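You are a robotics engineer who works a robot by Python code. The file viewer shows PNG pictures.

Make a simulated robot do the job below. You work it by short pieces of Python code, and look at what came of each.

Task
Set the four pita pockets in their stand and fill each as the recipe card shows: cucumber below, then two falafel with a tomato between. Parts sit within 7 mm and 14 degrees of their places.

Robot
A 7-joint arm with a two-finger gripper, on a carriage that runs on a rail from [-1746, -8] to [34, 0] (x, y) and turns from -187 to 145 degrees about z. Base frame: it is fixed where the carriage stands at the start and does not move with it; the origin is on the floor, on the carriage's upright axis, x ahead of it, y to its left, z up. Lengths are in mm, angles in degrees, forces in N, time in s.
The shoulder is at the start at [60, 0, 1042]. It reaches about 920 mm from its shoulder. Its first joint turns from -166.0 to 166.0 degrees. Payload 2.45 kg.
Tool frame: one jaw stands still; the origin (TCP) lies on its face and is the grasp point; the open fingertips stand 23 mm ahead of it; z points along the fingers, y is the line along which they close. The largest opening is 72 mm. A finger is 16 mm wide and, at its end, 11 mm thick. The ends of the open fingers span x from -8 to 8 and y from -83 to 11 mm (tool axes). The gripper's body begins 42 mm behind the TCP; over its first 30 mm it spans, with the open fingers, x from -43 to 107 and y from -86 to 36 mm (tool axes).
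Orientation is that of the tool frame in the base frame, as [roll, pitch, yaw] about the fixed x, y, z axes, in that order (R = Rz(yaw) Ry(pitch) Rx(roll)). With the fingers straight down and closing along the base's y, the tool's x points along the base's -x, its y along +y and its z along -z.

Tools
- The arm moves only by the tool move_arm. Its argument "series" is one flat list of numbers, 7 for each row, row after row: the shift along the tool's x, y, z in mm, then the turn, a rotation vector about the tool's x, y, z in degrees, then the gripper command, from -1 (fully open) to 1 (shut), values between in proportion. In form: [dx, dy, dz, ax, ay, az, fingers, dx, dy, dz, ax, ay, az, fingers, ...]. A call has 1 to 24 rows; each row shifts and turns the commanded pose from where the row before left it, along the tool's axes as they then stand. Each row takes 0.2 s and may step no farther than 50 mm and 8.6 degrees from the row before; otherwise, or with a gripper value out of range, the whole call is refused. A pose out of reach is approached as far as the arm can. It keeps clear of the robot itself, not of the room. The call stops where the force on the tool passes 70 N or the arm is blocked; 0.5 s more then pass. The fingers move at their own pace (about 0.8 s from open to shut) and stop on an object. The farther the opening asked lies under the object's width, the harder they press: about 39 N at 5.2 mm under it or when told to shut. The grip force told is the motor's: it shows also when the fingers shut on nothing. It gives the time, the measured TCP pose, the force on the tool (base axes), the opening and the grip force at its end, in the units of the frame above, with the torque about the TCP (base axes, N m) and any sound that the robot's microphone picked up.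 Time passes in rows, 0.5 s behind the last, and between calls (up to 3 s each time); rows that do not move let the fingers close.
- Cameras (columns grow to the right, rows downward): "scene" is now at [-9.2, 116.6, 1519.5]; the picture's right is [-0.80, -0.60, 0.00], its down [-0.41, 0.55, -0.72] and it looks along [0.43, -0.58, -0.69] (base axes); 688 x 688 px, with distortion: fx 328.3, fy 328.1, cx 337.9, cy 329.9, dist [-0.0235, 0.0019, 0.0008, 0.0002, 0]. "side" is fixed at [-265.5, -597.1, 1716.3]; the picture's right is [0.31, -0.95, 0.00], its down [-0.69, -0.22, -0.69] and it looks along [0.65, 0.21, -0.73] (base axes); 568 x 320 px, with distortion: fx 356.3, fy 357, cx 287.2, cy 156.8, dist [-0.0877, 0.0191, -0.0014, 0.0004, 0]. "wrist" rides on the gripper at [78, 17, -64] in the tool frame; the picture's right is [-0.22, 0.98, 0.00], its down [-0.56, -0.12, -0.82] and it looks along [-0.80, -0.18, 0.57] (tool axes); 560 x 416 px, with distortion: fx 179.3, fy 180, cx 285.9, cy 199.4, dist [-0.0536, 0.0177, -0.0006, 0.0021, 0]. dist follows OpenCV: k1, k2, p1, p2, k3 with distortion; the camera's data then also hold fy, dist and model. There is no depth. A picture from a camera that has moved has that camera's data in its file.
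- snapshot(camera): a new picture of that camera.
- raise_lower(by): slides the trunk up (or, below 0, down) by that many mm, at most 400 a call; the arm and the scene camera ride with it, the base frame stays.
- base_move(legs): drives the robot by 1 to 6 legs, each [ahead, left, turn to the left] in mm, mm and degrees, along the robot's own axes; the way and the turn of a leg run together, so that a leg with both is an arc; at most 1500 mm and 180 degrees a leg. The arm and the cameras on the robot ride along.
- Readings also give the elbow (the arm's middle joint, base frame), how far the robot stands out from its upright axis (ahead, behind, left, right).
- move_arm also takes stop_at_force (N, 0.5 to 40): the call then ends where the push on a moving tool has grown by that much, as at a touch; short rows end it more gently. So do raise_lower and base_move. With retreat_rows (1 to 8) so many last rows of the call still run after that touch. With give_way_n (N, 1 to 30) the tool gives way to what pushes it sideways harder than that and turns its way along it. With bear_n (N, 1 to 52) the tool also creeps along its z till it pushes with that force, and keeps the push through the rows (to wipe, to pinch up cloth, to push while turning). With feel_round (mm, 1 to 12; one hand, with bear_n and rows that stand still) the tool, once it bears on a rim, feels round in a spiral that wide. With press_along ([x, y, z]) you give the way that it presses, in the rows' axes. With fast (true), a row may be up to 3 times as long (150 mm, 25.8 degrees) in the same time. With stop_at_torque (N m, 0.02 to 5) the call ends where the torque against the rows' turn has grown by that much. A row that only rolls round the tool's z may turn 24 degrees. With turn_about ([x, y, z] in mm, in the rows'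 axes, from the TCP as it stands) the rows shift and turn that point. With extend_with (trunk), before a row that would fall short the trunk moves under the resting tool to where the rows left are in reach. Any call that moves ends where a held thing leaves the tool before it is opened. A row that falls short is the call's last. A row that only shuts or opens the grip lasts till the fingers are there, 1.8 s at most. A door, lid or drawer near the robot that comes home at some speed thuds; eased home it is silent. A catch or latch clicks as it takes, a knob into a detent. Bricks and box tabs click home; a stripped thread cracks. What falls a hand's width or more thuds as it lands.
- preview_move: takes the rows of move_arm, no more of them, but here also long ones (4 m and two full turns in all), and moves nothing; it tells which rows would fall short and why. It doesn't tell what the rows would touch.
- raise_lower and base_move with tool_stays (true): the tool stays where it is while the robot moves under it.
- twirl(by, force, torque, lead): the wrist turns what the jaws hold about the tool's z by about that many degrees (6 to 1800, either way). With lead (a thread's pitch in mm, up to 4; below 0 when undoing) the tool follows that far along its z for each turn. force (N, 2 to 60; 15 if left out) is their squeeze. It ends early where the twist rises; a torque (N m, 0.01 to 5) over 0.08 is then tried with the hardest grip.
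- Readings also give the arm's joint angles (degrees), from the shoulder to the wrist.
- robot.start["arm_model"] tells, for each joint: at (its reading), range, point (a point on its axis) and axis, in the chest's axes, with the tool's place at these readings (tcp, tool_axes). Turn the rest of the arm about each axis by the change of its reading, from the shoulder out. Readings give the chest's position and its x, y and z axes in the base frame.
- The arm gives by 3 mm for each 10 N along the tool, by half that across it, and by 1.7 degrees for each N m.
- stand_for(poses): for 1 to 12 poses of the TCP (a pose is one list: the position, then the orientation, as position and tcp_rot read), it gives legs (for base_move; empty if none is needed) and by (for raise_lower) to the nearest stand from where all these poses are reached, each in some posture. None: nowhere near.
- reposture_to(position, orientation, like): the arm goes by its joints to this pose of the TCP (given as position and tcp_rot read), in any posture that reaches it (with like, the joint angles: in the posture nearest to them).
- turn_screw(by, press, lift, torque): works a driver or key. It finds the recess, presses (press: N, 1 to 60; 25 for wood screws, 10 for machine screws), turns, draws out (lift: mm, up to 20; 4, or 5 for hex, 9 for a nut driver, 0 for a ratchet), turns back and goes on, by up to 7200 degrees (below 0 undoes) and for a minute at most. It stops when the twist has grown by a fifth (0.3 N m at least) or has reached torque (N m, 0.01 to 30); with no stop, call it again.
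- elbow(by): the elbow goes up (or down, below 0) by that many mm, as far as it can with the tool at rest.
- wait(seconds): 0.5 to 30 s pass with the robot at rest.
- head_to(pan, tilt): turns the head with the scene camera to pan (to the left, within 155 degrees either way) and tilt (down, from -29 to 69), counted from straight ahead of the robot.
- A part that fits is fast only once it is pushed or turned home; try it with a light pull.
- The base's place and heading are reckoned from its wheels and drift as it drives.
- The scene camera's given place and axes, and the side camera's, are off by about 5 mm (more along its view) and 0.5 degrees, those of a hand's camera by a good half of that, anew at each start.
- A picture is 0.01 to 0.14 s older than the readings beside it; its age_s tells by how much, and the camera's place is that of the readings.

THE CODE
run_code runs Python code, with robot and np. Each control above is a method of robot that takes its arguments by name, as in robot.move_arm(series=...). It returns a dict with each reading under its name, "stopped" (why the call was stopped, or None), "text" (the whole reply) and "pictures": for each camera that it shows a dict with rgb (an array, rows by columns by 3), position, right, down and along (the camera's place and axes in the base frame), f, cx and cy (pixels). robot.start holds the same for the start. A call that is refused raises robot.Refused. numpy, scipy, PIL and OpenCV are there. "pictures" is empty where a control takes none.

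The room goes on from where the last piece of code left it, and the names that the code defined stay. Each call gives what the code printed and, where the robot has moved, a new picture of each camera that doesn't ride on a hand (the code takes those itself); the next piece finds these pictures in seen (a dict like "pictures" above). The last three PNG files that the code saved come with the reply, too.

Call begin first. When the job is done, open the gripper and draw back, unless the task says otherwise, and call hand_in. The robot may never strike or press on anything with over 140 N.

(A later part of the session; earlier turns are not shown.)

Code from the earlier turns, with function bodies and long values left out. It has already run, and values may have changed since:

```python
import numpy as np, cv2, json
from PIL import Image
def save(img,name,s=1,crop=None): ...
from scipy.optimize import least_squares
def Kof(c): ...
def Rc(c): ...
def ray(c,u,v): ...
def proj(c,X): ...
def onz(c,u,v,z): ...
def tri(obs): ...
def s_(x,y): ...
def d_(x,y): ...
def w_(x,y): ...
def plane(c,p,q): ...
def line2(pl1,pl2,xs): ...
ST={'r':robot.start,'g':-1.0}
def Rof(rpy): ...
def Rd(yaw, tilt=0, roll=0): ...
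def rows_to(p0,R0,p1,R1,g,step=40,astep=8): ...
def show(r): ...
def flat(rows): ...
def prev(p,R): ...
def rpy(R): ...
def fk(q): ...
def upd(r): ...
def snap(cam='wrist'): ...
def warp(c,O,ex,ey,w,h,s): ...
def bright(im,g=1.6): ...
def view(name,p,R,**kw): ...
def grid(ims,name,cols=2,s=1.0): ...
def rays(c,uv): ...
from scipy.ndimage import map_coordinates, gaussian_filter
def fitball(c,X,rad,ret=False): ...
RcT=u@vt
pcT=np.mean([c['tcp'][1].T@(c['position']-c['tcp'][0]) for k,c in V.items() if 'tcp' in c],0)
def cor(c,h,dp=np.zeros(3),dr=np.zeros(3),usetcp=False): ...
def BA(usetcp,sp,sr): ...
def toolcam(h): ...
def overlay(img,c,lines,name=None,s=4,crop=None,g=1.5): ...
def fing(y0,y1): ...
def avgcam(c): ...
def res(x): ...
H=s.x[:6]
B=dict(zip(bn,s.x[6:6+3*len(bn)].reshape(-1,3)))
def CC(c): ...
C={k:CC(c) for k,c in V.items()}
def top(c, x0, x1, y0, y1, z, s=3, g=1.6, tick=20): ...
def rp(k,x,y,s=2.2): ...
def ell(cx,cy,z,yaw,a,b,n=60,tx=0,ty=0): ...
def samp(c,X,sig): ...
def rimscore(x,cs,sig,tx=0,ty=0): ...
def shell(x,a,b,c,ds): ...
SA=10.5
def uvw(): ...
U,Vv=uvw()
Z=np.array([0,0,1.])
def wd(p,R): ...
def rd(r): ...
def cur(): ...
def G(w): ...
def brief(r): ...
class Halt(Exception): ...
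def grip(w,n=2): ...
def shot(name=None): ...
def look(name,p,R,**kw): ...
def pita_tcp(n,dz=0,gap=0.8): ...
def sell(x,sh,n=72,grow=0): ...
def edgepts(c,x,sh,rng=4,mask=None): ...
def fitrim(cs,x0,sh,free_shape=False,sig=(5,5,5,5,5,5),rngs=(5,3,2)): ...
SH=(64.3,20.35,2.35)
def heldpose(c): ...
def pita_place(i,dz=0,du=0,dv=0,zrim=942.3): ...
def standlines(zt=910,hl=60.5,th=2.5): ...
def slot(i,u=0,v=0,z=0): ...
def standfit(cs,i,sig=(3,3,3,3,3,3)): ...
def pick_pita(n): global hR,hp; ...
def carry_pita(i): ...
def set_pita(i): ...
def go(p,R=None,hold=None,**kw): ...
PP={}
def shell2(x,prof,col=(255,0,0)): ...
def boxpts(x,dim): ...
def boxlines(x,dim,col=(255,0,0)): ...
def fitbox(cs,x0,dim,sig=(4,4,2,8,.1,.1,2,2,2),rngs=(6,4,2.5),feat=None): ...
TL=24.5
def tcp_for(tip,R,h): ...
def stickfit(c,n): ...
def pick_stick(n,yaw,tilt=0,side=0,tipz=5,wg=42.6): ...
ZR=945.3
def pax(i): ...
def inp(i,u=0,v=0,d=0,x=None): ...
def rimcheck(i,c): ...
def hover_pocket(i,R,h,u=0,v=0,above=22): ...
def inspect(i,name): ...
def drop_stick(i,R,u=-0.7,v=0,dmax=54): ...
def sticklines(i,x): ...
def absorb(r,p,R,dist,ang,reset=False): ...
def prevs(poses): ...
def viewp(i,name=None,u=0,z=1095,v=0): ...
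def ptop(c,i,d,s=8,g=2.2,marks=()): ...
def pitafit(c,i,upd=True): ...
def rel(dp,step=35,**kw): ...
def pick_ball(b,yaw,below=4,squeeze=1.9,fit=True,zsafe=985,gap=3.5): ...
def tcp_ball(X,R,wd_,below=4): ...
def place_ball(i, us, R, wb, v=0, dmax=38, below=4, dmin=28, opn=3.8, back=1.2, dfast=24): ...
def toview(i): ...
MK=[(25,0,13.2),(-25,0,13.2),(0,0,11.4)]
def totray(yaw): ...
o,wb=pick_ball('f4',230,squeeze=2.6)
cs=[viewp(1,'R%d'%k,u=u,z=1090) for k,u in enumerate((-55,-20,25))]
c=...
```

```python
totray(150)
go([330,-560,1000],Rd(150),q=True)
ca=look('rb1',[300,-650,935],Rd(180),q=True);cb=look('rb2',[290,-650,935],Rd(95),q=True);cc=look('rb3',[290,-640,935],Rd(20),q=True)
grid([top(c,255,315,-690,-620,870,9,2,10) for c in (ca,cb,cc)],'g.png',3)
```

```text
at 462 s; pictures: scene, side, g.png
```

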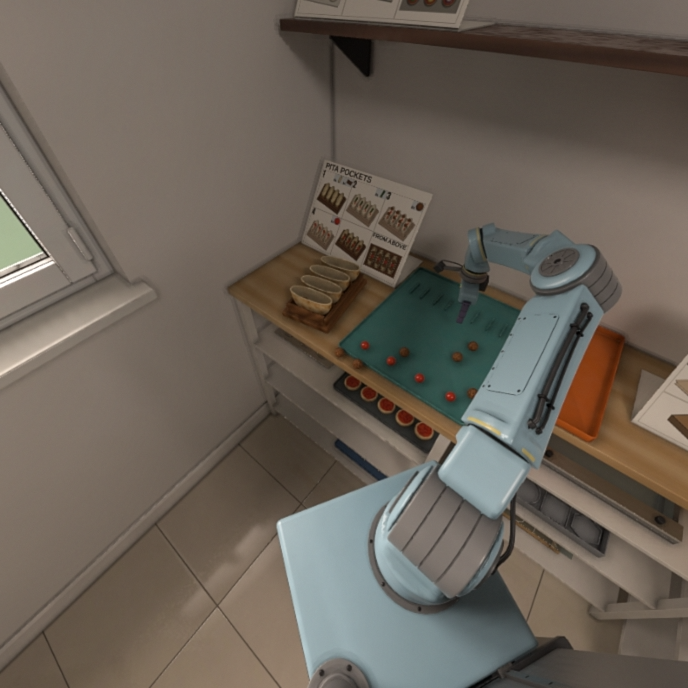

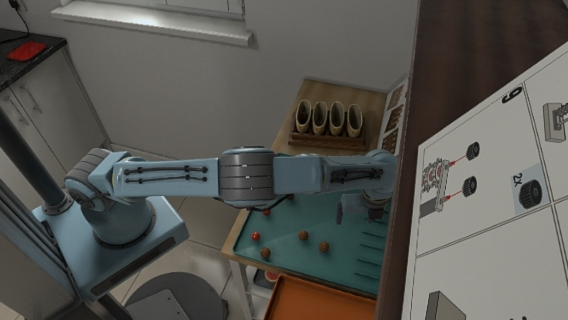

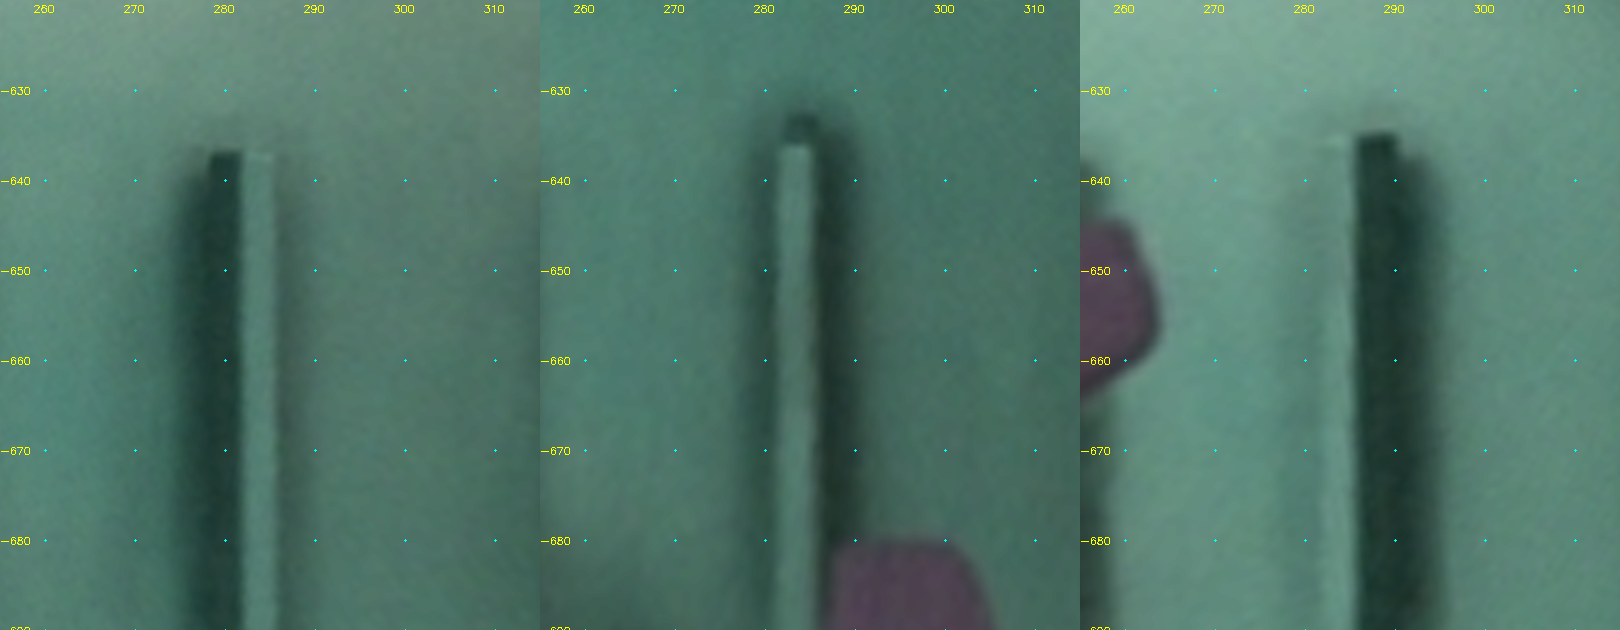

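```python
go([250,-580,990],Rd(100),q=True)
o,wb=pick_ball('f7',180,squeeze=2.6)
R=Rd(180);RIB=np.array([283.7,-636.2,870+13.0])
def ribshow(c,s=10):
    im=bright(warp(c,[283.7,-615,903],[0,-1,0],[0,0,-1],50,45,s),2.2)
    for y in range(-620,-665,-2): cv2.line(im,(int((-615-y)*s),45*s-(16 if y%10==0 else 7)),(int((-615-y)*s),45*s),(0,255,255),1)
    return im
go(tcp_ball(RIB+[0,1.2,40],R,26),R,q=True)
c=look('rbh',tcp_ball(RIB+[0,1.2,8],R,26),R,q=True)
r=go(tcp_ball(RIB+[0,1.2,-3],R,26),R,step=1,stop_at_force=1.8)
c1=shot();grip(r['width']+6,4);c2=shot()
rel([0,2.5,0],step=1,q=True);c3=shot();robot.wait(seconds=10);c4=shot()
grid([ribshow(k) for k in (c,c1,c2,c3,c4)],'g.png',3)
```

```text
f7 shift [ 1.05 -1.68  0.  ] r 13.3
t 472.6 pos [201.5, -533.9, 894.9] F [-0.2, -1.0, 0.7] w 24.8 gf 4.7 J [82, 65, 58, 103, -86, 65, -41] 
t 474.5 pos [202.8, -532.0, 958.7] F [0.3, -0.2, -0.7] w 24.8 gf 4.8 J [84, 59, 62, 103, -81, 70, -46] 
t 479.1 pos [285.9, -620.6, 904.3] F [0.2, 0.1, 0.1] w 24.8 gf 4.5 J [67, 71, 57, 76, -83, 76, -55] STOP stopped in row 10: the force on the tool changed by as much as was asked; the commanded pose now lies on the row's line, as far along as the tool got
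   err [2.2 1.4 3.8] [-0.  -0.1 -0.1]
t 480.5 pos [285.9, -620.6, 904.3] F [-0.8, -0.1, 0.3] w 30.7 gf 0.0 J [67, 71, 57, 76, -83, 76, -56]
at 491 s; pictures: scene, side, hover.png, g.png
```

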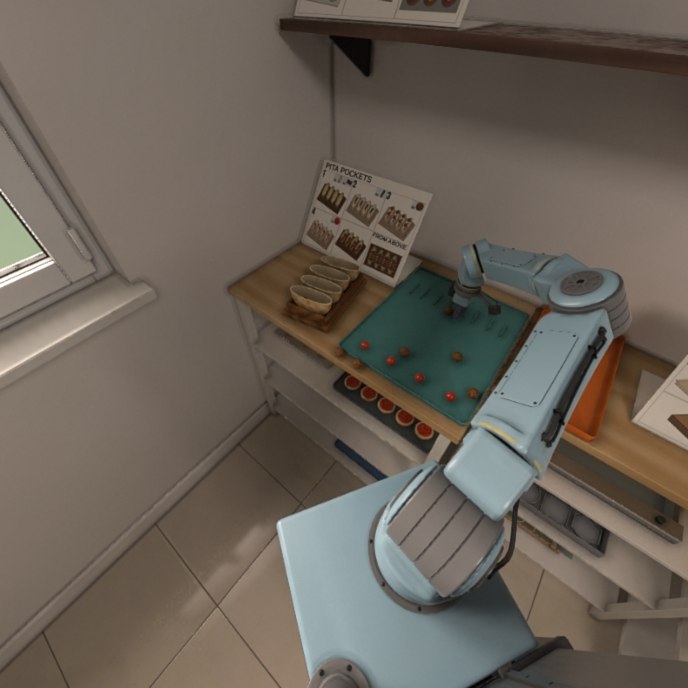

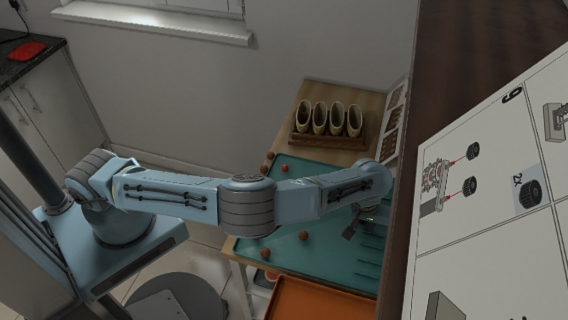

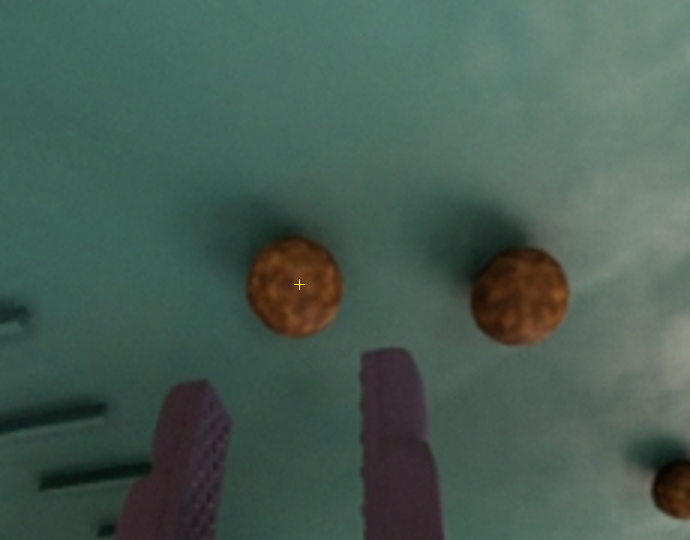

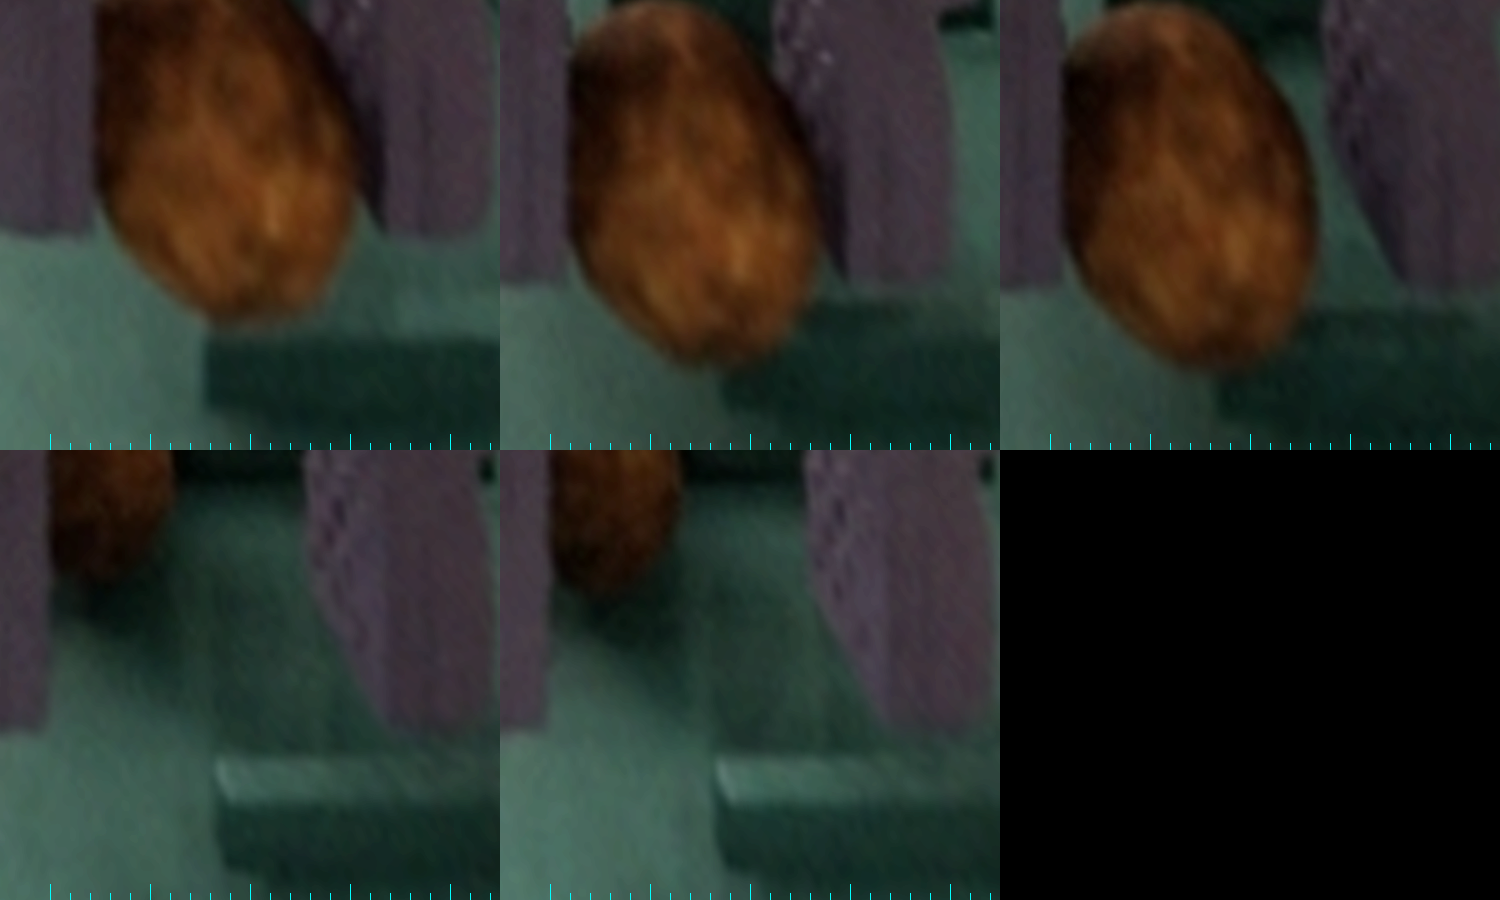

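```python
rel([0,0,40],q=True)
ca=look('fb1',[305,-615,925],Rd(180),w=60,q=True)
X=onz(ca,*proj(ca,[305,-625,875.5])[0],875.5)
o=fitball(ca,[305,-625,875.5],13.2);print(o)
save(bright(ca['rgb'],1.8),'w.png',6,(200,80,380,220))
Image.fromarray(top(ca,260,350,-680,-590,875.5,8,1.8,10)).save('g.png')
```

```text
None
at 493 s; pictures: scene, side, w.png, g.png
```

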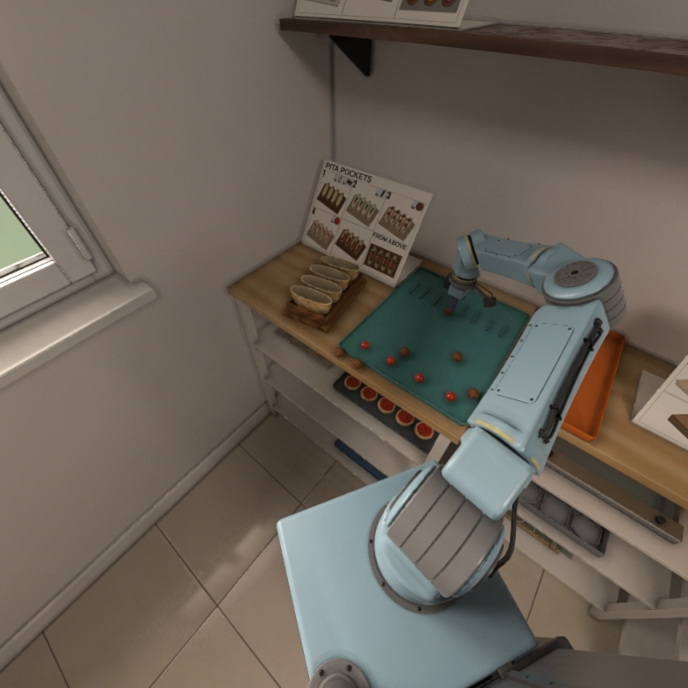

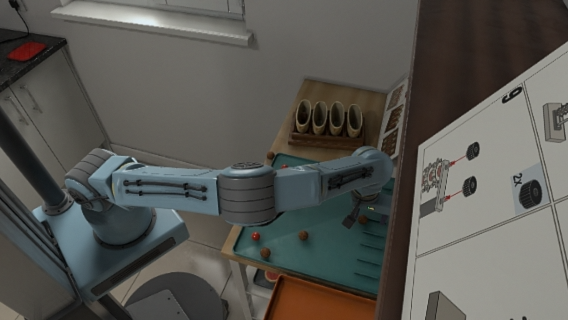

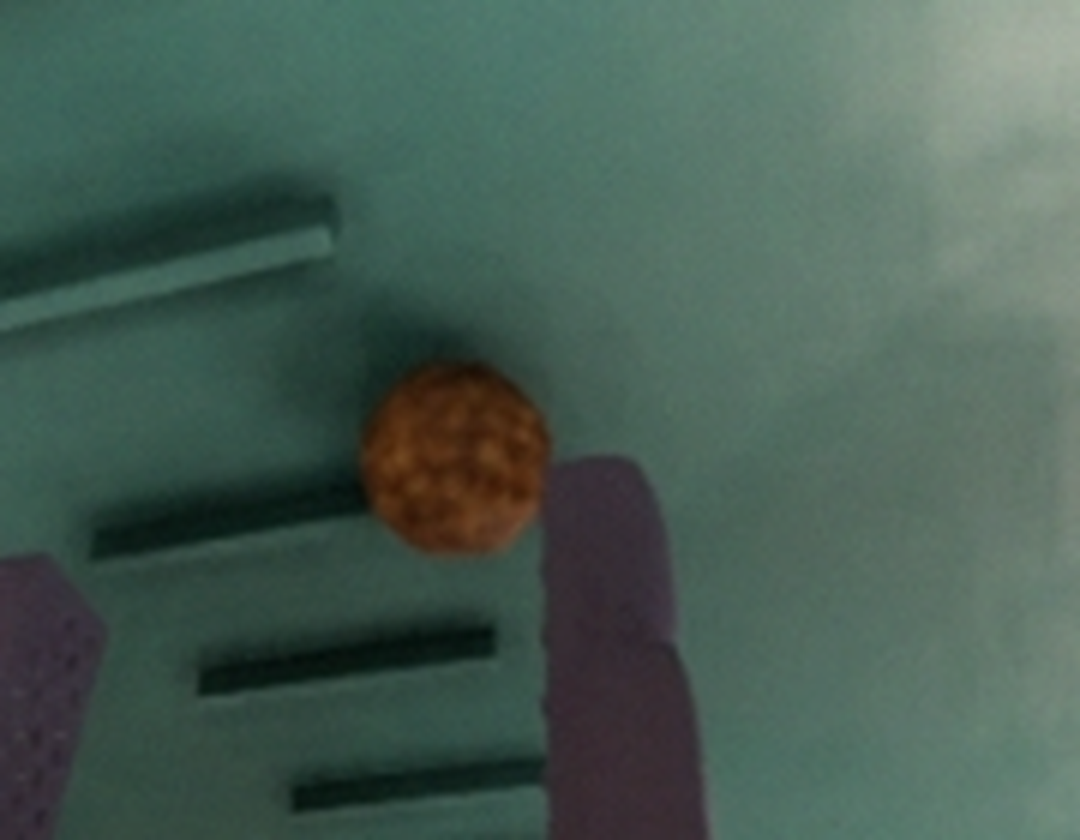

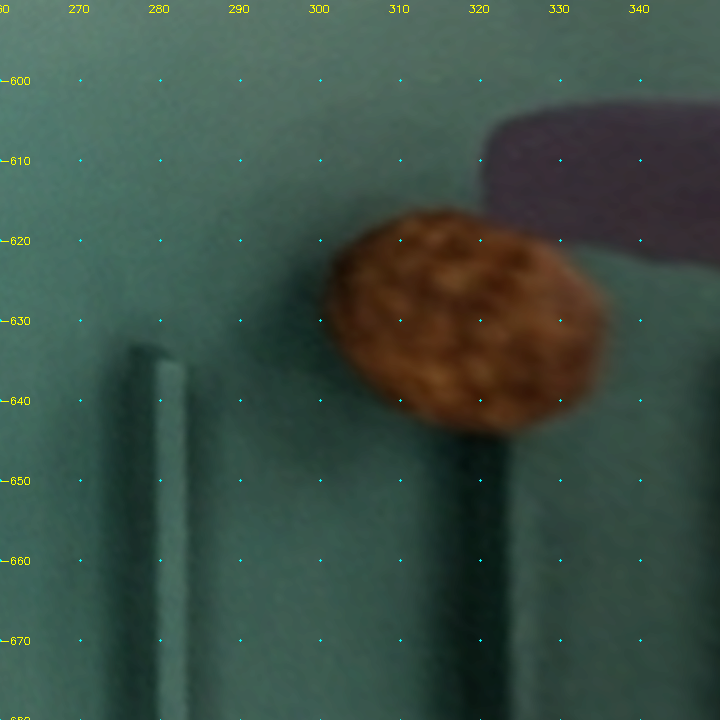

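```python
B['f7']=np.array([318.0,-629.5,875.4])
go([400,-540,1020],Rd(130,-10),w=72,q=True)
ey=np.array([0,0.5,-0.866]);O0=np.array([940,-785,1130.])
tgt=O0+ey*232+[-218,0,0];print(tgt)
for yaw,t,off in ((100,-40,(0,0,0)),(110,-35,(0,0,0)),(115,-45,(0,0,0)),(120,-40,(0,0,0))):
    R=Rd(yaw,t);dirc=R@(RcT.T@np.array([0.0,-0.62,1]));dirc/=np.linalg.norm(dirc)
    for L in (130,150):
        cam=tgt-dirc*L;p=cam-R@(pcT+H[:3]);tip=p+24*R[:,2];n=np.array([0,0.866,0.5])
        print(yaw,t,L,'tcp',p,'cam',cam,'wd',round(wd(p,R)),'tip to card',round((tip-O0)@n),round((tip-83*R[:,1]-O0)@n))
save(bright(warp(C['p1e'],O0+ey*175+[-145,0,0],[-1,0,0],ey,145,115,8),1.7),'c.png')
```

```text
[ 722.   -669.    929.09]
100 -40 130 tcp [ 716.9  -663.06  993.89] cam [ 712.97 -553.7   988.45] wd 804 tip to card 15 3
100 -40 150 tcp [ 715.51 -645.32 1003.02] cam [ 711.58 -535.96  997.58] wd 792 tip to card 35 23
110 -35 130 tcp [ 717.89 -669.37  994.23] cam [ 695.   -562.29  998.26] wd 809 tip to card 11 -13
110 -35 150 tcp [ 713.73 -652.95 1004.87] cam [ 690.85 -545.87 1008.9 ] wd 796 tip to card 31 6
115 -45 130 tcp [ 713.16 -659.49  993.06] cam [ 681.43 -555.67  978.19] wd 772 tip to card 18 -12
115 -45 150 tcp [ 706.92 -642.05 1000.61] cam [ 675.19 -538.24  985.74] wd 756 tip to card 37 7
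120 -40 130 tcp [ 715.18 -665.17  993.89] cam [ 674.07 -563.74  988.45] wd 785 tip to card 15 -21
120 -40 150 tcp [ 707.8  -648.97 1003.02] cam [ 666.7  -547.55  997.58] wd 769 tip to card 34 -2
at 495 s; pictures: scene, side, c.png
```

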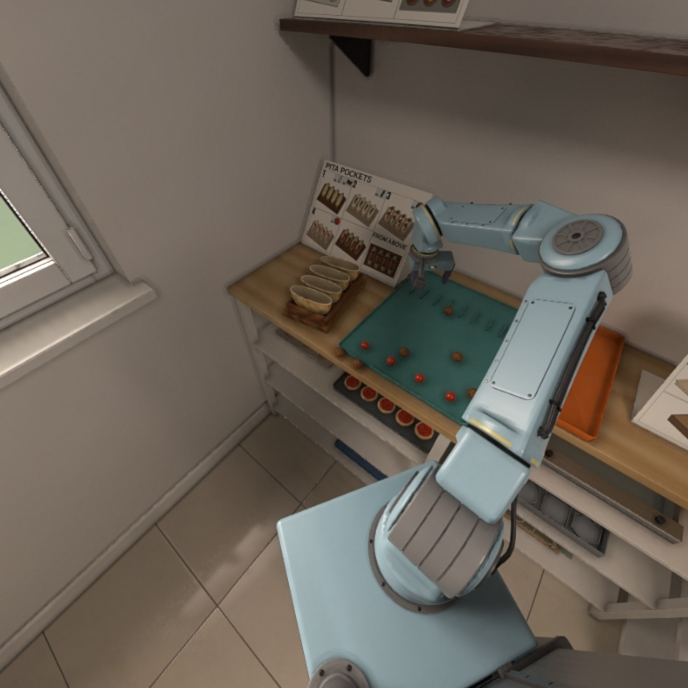

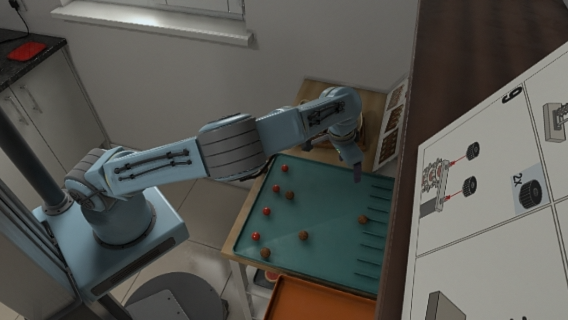

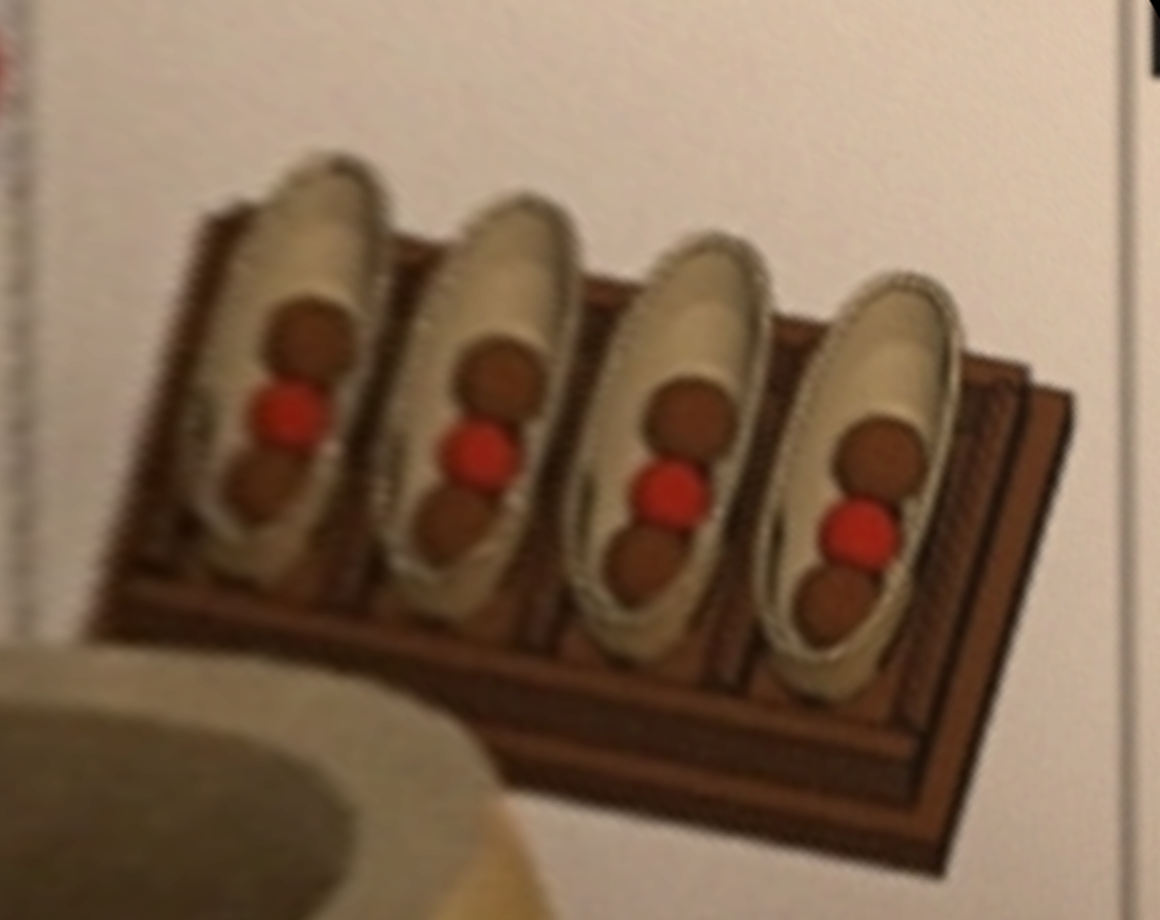

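```python
go([318,-600,990],Rd(90),q=True)
B['f7']=np.array([318.3,-629.3,875.4])
o,wb=pick_ball('f7',60,squeeze=2.8,below=3,fit=True)
Image.fromarray(o).save('held.png')
R=Rd(90);XR=np.array([283.7,-662,882.6])
go(tcp_ball(XR+[0,0,30],R,wb,3),R,q=True)
c=look('rt0',tcp_ball(XR+[0,0,3],R,wb,3),R)
save(bright(c['rgb'],2.0),'w.png',8,(230,90,340,210))
Image.fromarray(top(c,260,310,-690,-625,870,12,2,5)).save('g.png')
```

```text
f7 shift [-2.63  1.4   0.  ] r 13.4
t 503.2 pos [327.9, -634.8, 895.0] F [0.4, -0.3, 0.0] w 24.3 gf 4.8 J [59, 71, 49, 67, -75, 74, 61] 
t 504.9 pos [327.3, -634.1, 959.8] F [-0.1, 1.0, 0.4] w 24.3 gf 5.2 J [60, 66, 51, 67, -74, 81, 57] 
t 507.1 pos [297.4, -664.4, 906.6] F [0.8, 0.1, 0.3] w 24.3 gf 4.7 J [61, 73, 51, 61, -77, 79, 22]
at 507 s; pictures: scene, side, held.png, w.png, g.png
```

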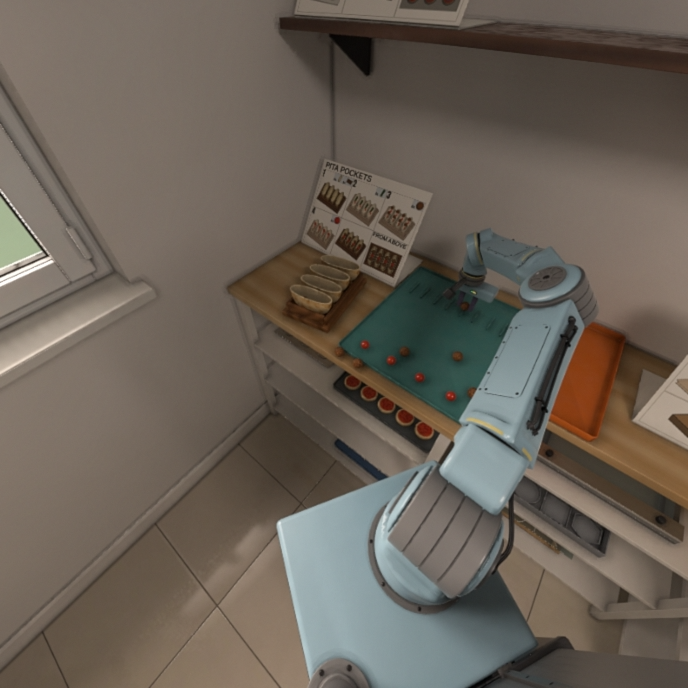

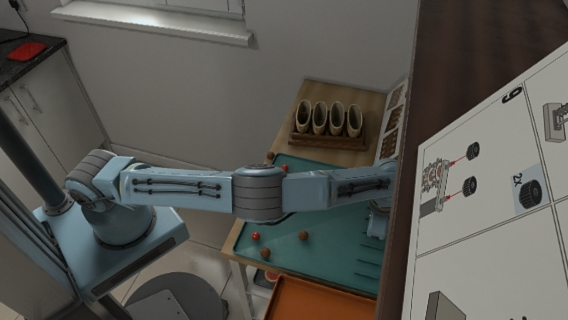

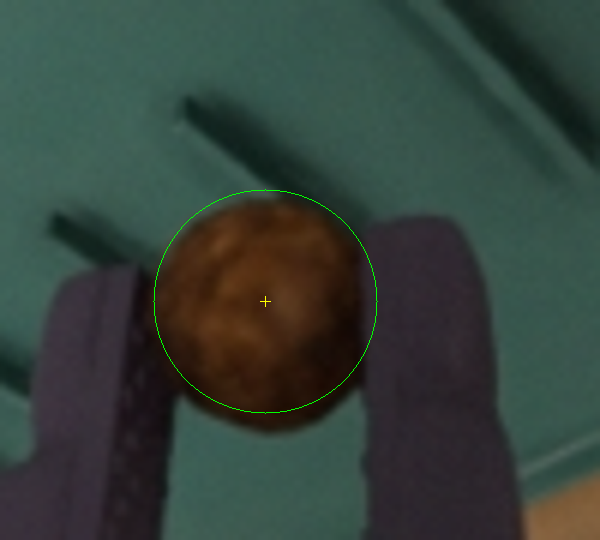

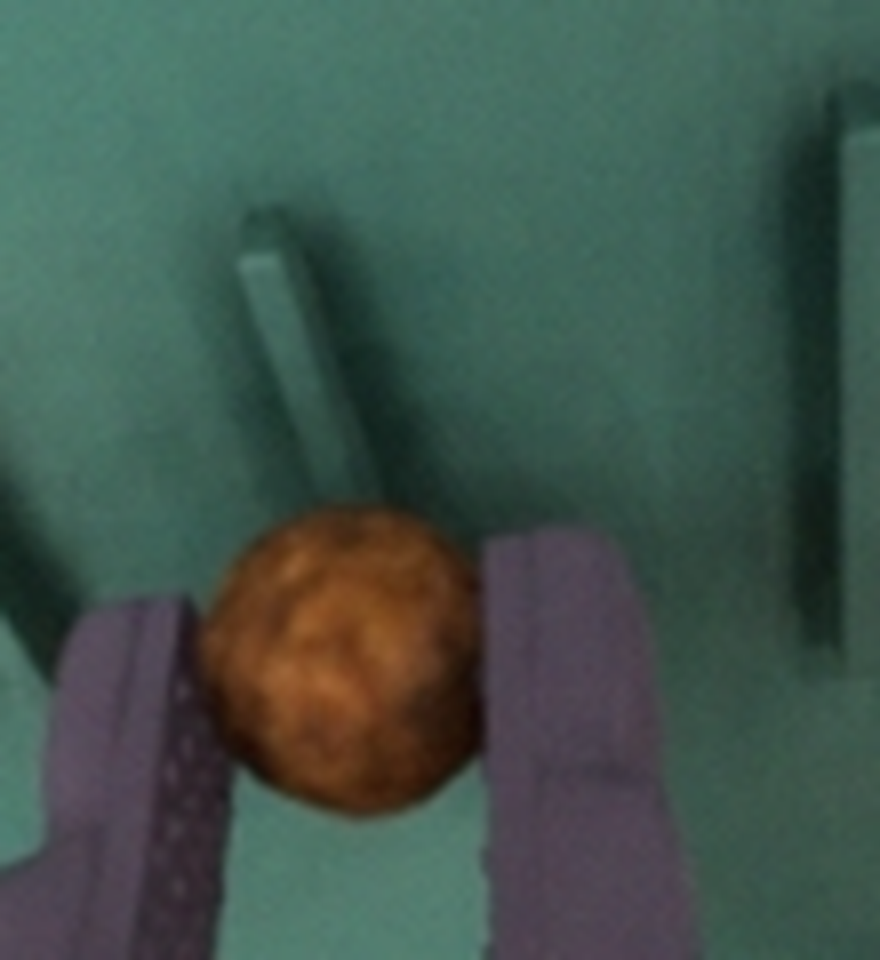

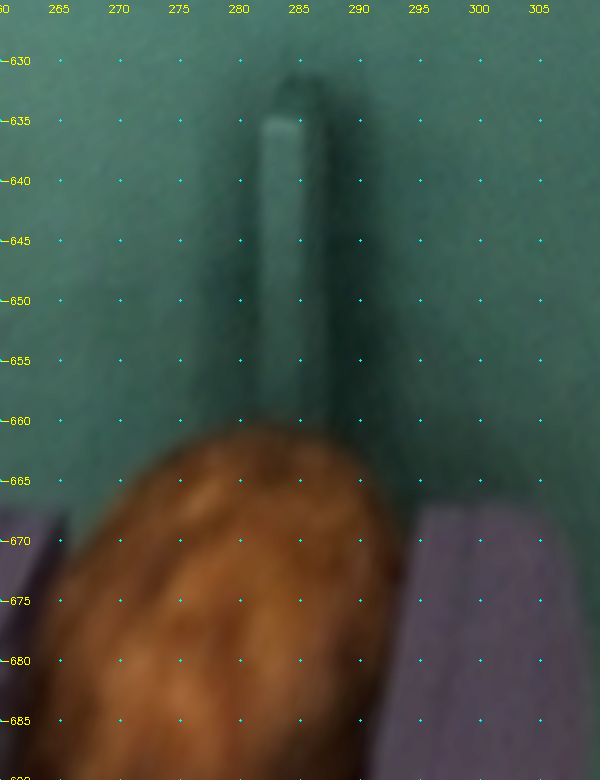

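```python
def ballray(c,X,rad):
    im=c['rgb'].astype(float);f=gaussian_filter((im[...,0]-im[...,1])/(im[...,0]+im[...,1]+10)*100,0.5)
    o=np.array(c['position']);d=np.array(X)-o;L=np.linalg.norm(d);d/=L;a=rad/L
    for it in range(3):
        e1=np.cross(d,[0.3,0.5,0.1]);e1/=np.linalg.norm(e1);e2=np.cross(d,e1);pts=[]
        for th in np.linspace(0,2*np.pi,72,endpoint=False):
            aa=np.linspace(0.65,1.35,71)*a;D=np.cos(aa)[:,None]*d+np.sin(aa)[:,None]*(np.cos(th)*e1+np.sin(th)*e2)
            uv=proj(c,o+D*100);v=map_coordinates(f,[uv[:,1],uv[:,0]],order=1,mode='nearest')
            if v[:10].mean()>8 and v[-12:].max()<-8:
                j=np.argmax(v<(v[:10].mean()+v[-12:].mean())/2);pts.append(D[j])
        pts=np.array(pts)
        def res(x):
            dd=d+x[0]*e1+x[1]*e2;dd=dd/np.linalg.norm(dd);return np.r_[(np.arccos(pts@dd)-x[2])*L,(x[2]*L-rad)*2]
        s=least_squares(res,[0,0,a],loss='soft_l1',f_scale=0.3);d=d+s.x[0]*e1+s.x[1]*e2;d/=np.linalg.norm(d);a=s.x[2]
    return o,d,a*L,len(pts)
def ribx(c):
    im=warp(c,[276,-639,870],[1,0,0],[0,-1,0],14,9,10).astype(float)[...,1].mean(0)
    return 276+np.argmax(np.gradient(gaussian_filter(im,2)))/10+1.85
def overhang(c):
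    p,R=c['tcp'];X=p+R@[0,-13,21.5];o,d,r,n=ballray(c,X,13);Y=o+d*(882.6-o[2])/d[2];rx=ribx(c)
    return np.round([Y[0]-rx-2,p[0]-rx-2,Y[1],r,n],2)
def mv(dp,n=1,hold=2):
    p,R=cur();dp=np.array(dp,float)
    r=robot.move_arm(series=flat([list(R.T@dp/n)+[0,0,0,ST['g']]]*n+[[0,0,0,0,0,0,ST['g']]]*hold));ST['r']=r;ST['p']=p+dp;return r
print('hover',overhang(c))
r=mv([0,0,-2],2);brief(r);print(overhang(shot()))
r=mv([0,0,-1],1);brief(r);print(overhang(shot()))
```

```text
hover [  -2.33   10.73 -667.48   13.19   40.  ]
t 508.0 pos [295.9, -663.2, 905.6] F [-0.1, 0.9, -1.0] w 24.3 gf 4.7 J [61, 73, 51, 61, -77, 79, 23] 
[  -2.62   10.53 -665.37   13.2    40.  ]
t 508.7 pos [295.3, -663.9, 904.5] F [0.6, -1.1, -0.1] w 24.3 gf 4.8 J [61, 73, 51, 61, -77, 79, 23] 
[  -1.84   10.63 -664.41   13.27   40.  ]
at 509 s; pictures: scene, side
```

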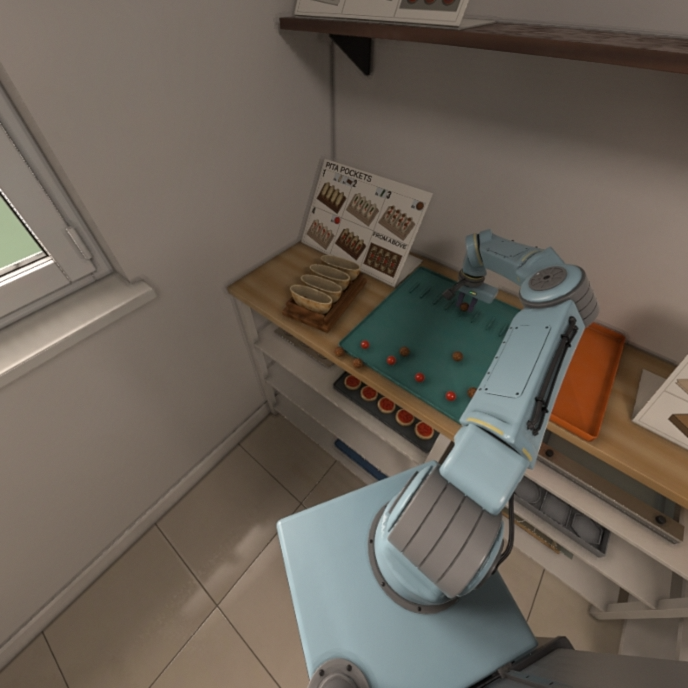

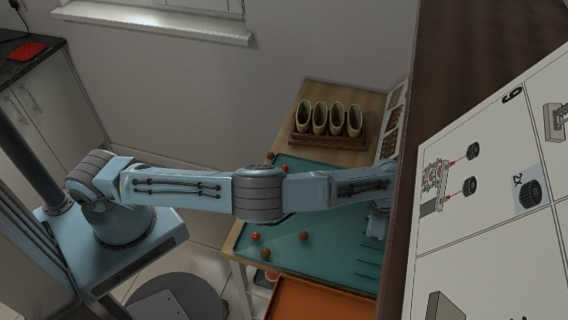

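```python
ST['P']=0.0
def mf(r):
    l=[s for s in r['text'].split('\n') if s.startswith('mean force')];return json.loads(l[0].split(':')[1]) if l else None
mv([2.7,0,0])
for k in range(4):
    r=mv([0,0,-0.6],hold=4);print(mf(r),overhang(shot()))
    if mf(r)[2]>0.9: break
```

```text
[-0.08, 0.09, 1.05] [   0.5    13.23 -663.9    13.27   40.  ]
at 511 s; pictures: scene, side
```

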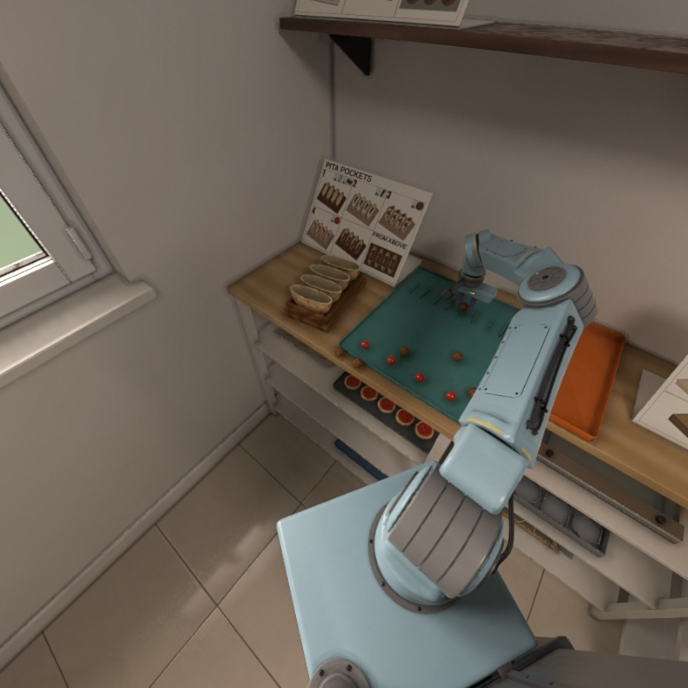

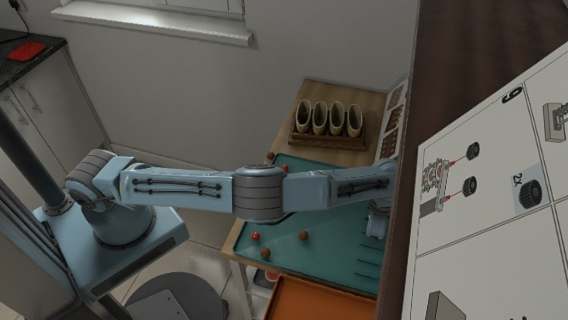

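```python
grip(31,4);print('open',overhang(shot()))
for k in range(3):
    mv([0.6,0,0],hold=3);print(overhang(shot()))
robot.wait(seconds=10);c=shot();print('10 s',overhang(c))
save(bright(c['rgb'],2.0),'w.png',7,(230,110,340,210))
```

```text
t 511.7 pos [298.2, -661.4, 905.3] F [0.6, 0.1, 0.1] w 31.3 gf 0.1 J [61, 73, 51, 61, -77, 79, 23] 
open [   0.05   13.23 -664.19   13.28   48.  ]
[   0.88   13.93 -664.57   13.27   49.  ]
[   0.77   13.83 -664.57   13.28   49.  ]
[   1.66   14.63 -665.09   13.22   48.  ]
10 s [   1.66   14.53 -665.     13.24   48.  ]
at 525 s; pictures: scene, side, w.png
```

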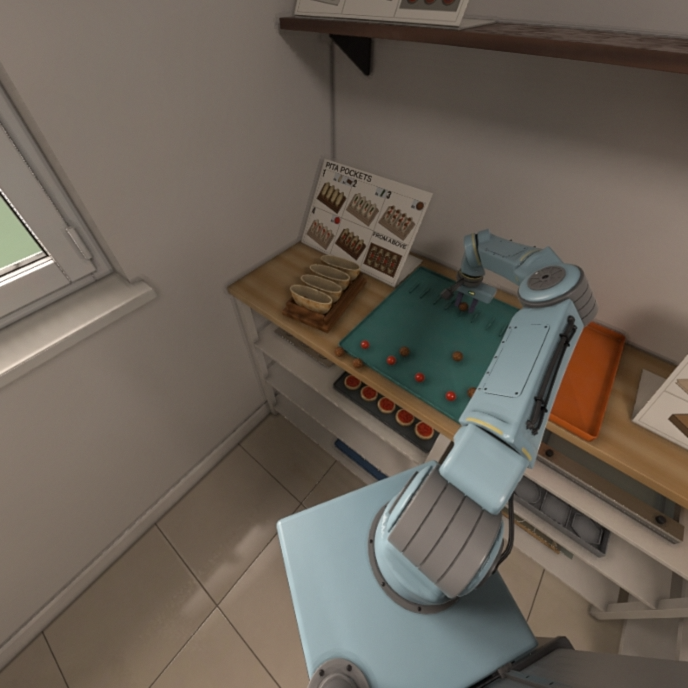

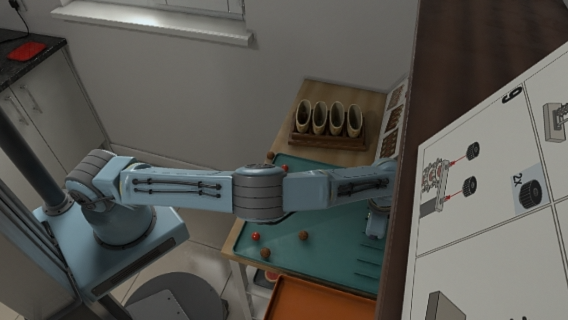

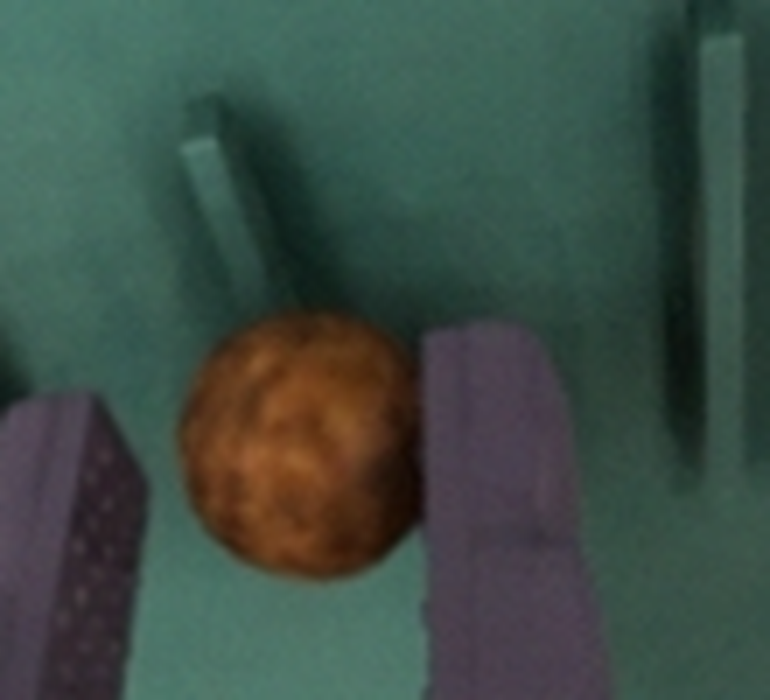

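```python
for k in range(3):
    mv([0.7,0,0],hold=3);print(overhang(shot()))
r=grip(22.5,4);c=shot();print(overhang(c))
mv([0,0,3],2);mv([-6.0,0,0],3);print(overhang(shot()))
```

```text
[   1.73   14.63 -665.02   13.25   48.  ]
[   2.81   15.83 -664.67   13.24   49.  ]
[   3.86   16.53 -664.04   13.1    51.  ]
t 528.9 pos [301.7, -661.0, 905.0] F [0.2, -0.4, 0.0] w 24.2 gf 12.6 J [61, 73, 51, 61, -76, 79, 24] 
[   4.46   16.43 -663.99   13.09   39.  ]
[  -2.61   10.13 -667.06   13.08   39.  ]
at 531 s; pictures: scene, side
```

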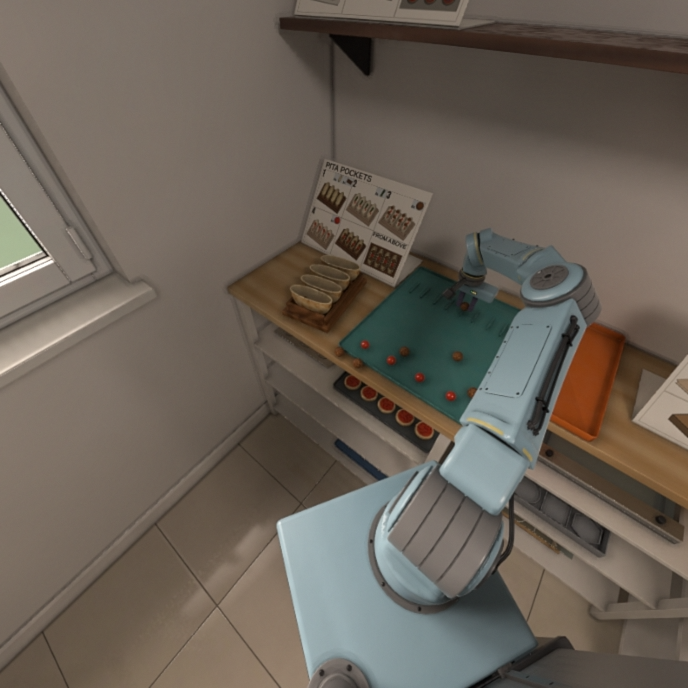

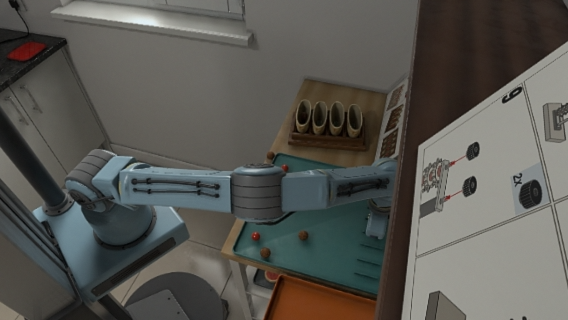

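```python
ST['P']=1.0
mv([0,0,25],2);R=Rd(90)
go(tcp_ball([300,-540,915],R,24.3,3),R,q=True);go(tcp_ball([300,-540,881],R,24.3,3),R,q=True)
r=go(tcp_ball([300,-540,871],R,24.3,3),R,step=1,stop_at_force=1.8)
grip(33,4);mv([2,0,0],2);mv([0,0,45],3);c=shot('f7b')
o,d,r_,n=ballray(c,[300,-540,875.4],13);B['f7']=o+d*(875.4-o[2])/d[2];print(B['f7'],r_,n)
# pocket model: signed clearance of points (u,v,d) from the inner wall
dd=np.linspace(0,61,62);tt=np.linspace(0,2*np.pi,240,endpoint=False)
def prof_in(d):
    ao=68.0*np.sqrt(1-(d/73)**2);bo=24.7*np.sqrt(1-(d/78)**2);sl=68*d/73**2/np.sqrt(1-(d/73)**2)
    return ao-3.9*np.sqrt(1+0.5*sl**2),bo-4.3
WALL=np.array([[prof_in(d)[0]*np.sign(np.cos(t))*abs(np.cos(t))**(2/2.35),prof_in(d)[1]*np.sign(np.sin(t))*abs(np.sin(t))**(2/2.35),d] for d in np.arange(0,61,0.5) for t in tt])
from scipy.spatial import cKDTree
WT=cKDTree(WALL)
def clr(Pn):
    Pn=np.atleast_2d(Pn).astype(float);a,b=prof_in(np.clip(Pn[:,2],0,61));ins=(np.abs(Pn[:,0]/a)**2.35+np.abs(Pn[:,1]/b)**2.35<1)|(Pn[:,2]<0)
    return WT.query(Pn)[0]*np.where(ins,1,-1)
for q in ([31.8,0,41],[31.8,0,43],[33,0,40.6],[25,0,36.3],[22.3,3,36.3],[24,3,36.3],[0,6,38],[49.5,8,41.6],[36.5,8,54],[33.5,8,56.2]):print(q,clr(q))
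```

```text
err [0.45 1.14 2.33] [0.04 0.04 0.04]
t 535.7 pos [311.3, -540.3, 899.0] F [0.9, 0.0, -0.9] w 24.2 gf 12.9 J [66, 65, 53, 93, -80, 65, 51] STOP stopped in row 6: the force on the tool changed by as much as was asked; the commanded pose now lies on the row's line, as far along as the tool got
   err [-0.85 -0.3   6.49] [0.1 0.1 0.1]
t 536.8 pos [310.9, -540.5, 899.0] F [0.6, 0.4, -0.7] w 33.3 gf 0.1 J [66, 65, 53, 93, -80, 65, 50] 
[ 296.39 -542.93  875.4 ] 13.282899019955154 72
[31.8, 0, 41] [13.33]
[31.8, 0, 43] [12.68]
[33, 0, 40.6] [13.11]
[25, 0, 36.3] [15.87]
[22.3, 3, 36.3] [13.31]
[24, 3, 36.3] [13.1]
[0, 6, 38] [11.09]
[49.5, 8, 41.6] [-1.25]
[36.5, 8, 54] [-0.57]
[33.5, 8, 56.2] [-0.43]
at 539 s; pictures: scene, side
```

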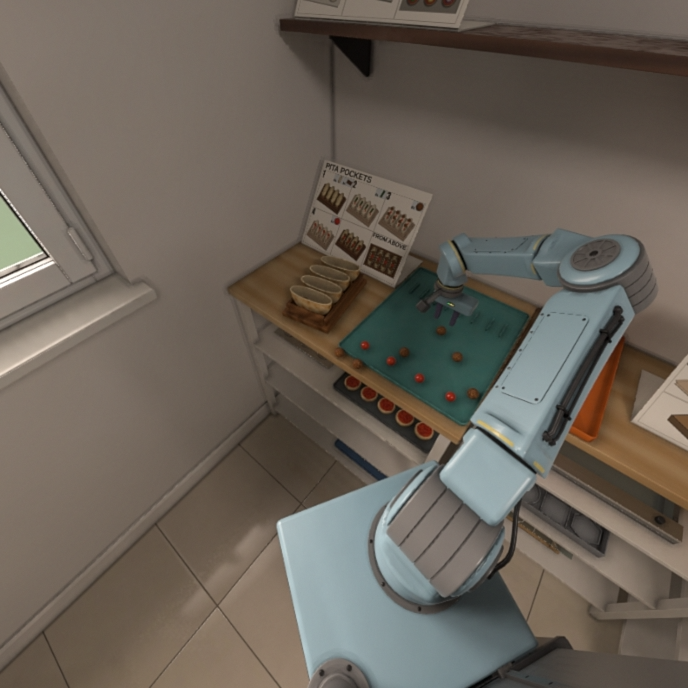

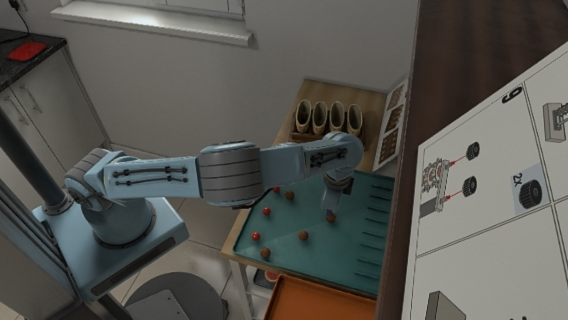

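```python
def fingerpts(y0,sgn):
    Pn=[]
    for dz,th in ((0,10),(3,11),(8,12.5),(16,13),(24,13),(30,16),(45,17)):
        for x in(-8,8):
            for y in(0,th): Pn.append([x,y0+sgn*y,-dz])
    return np.array(Pn,float)
for phi in (10,17,22,28,35):
    for h in (0,1.5,3,4.5):
        # near ball; tool z (u,v,d) leans outward (-u)
        s,c_=np.sin(np.radians(phi)),np.cos(np.radians(phi))
        zt=np.array([-s,0,c_]);yt=np.array([c_,0,s]);xt=np.array([0,1.,0]);Cb=np.array([-31.8,0,42])
        f=lambda Pn: Cb-h*zt+Pn[:,:1]*xt+Pn[:,1:2]*yt+Pn[:,2:]*zt
        o=f(fingerpts(-13.3,-1));i_=f(fingerpts(13.3,1))
        print(phi,h,'outer',clr(o).min().round(1),'inner over stick',(49-i_[:,2].max()).round(1),end=' | ')
    print()
for phi in (22,28):
    R=Rd(90+SA,0,phi);print(R[:,2]@U,R[:,1]@U,wd(inp(1,-31.8,0,42)+R@[0,14,-27],R),wd(inp(1,-31.8,0,42)+R@[0,14,-97],R))
```

```text
10 0 outer -3.1 inner over stick 3.0 | 10 1.5 outer -2.3 inner over stick 4.4 | 10 3 outer -1.6 inner over stick 5.9 | 10 4.5 outer -0.9 inner over stick 7.4 | 
17 0 outer -1.6 inner over stick 0.2 | 17 1.5 outer -0.8 inner over stick 1.6 | 17 3 outer -0.2 inner over stick 3.1 | 17 4.5 outer 0.7 inner over stick 4.5 | 
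22 0 outer -0.5 inner over stick -1.7 | 22 1.5 outer 0.5 inner over stick -0.3 | 22 3 outer 1.2 inner over stick 1.1 | 22 4.5 outer 1.8 inner over stick 2.4 | 
28 0 outer 0.9 inner over stick -3.9 | 28 1.5 outer 1.7 inner over stick -2.6 | 28 3 outer 2.4 inner over stick -1.3 | 28 4.5 outer 3.1 inner over stick 0.0 | 
35 0 outer 2.4 inner over stick -6.4 | 35 1.5 outer 3.1 inner over stick -5.1 | 35 3 outer 3.8 inner over stick -3.9 | 35 4.5 outer 4.4 inner over stick -2.7 | 
-0.37460659341591207 0.9271838545667875 687.971682316406 710.7835424664902
-0.46947156278589086 0.882947592858927 703.2443652719211 730.4796914276899
at 539 s; pictures: none, as the robot has not moved
```

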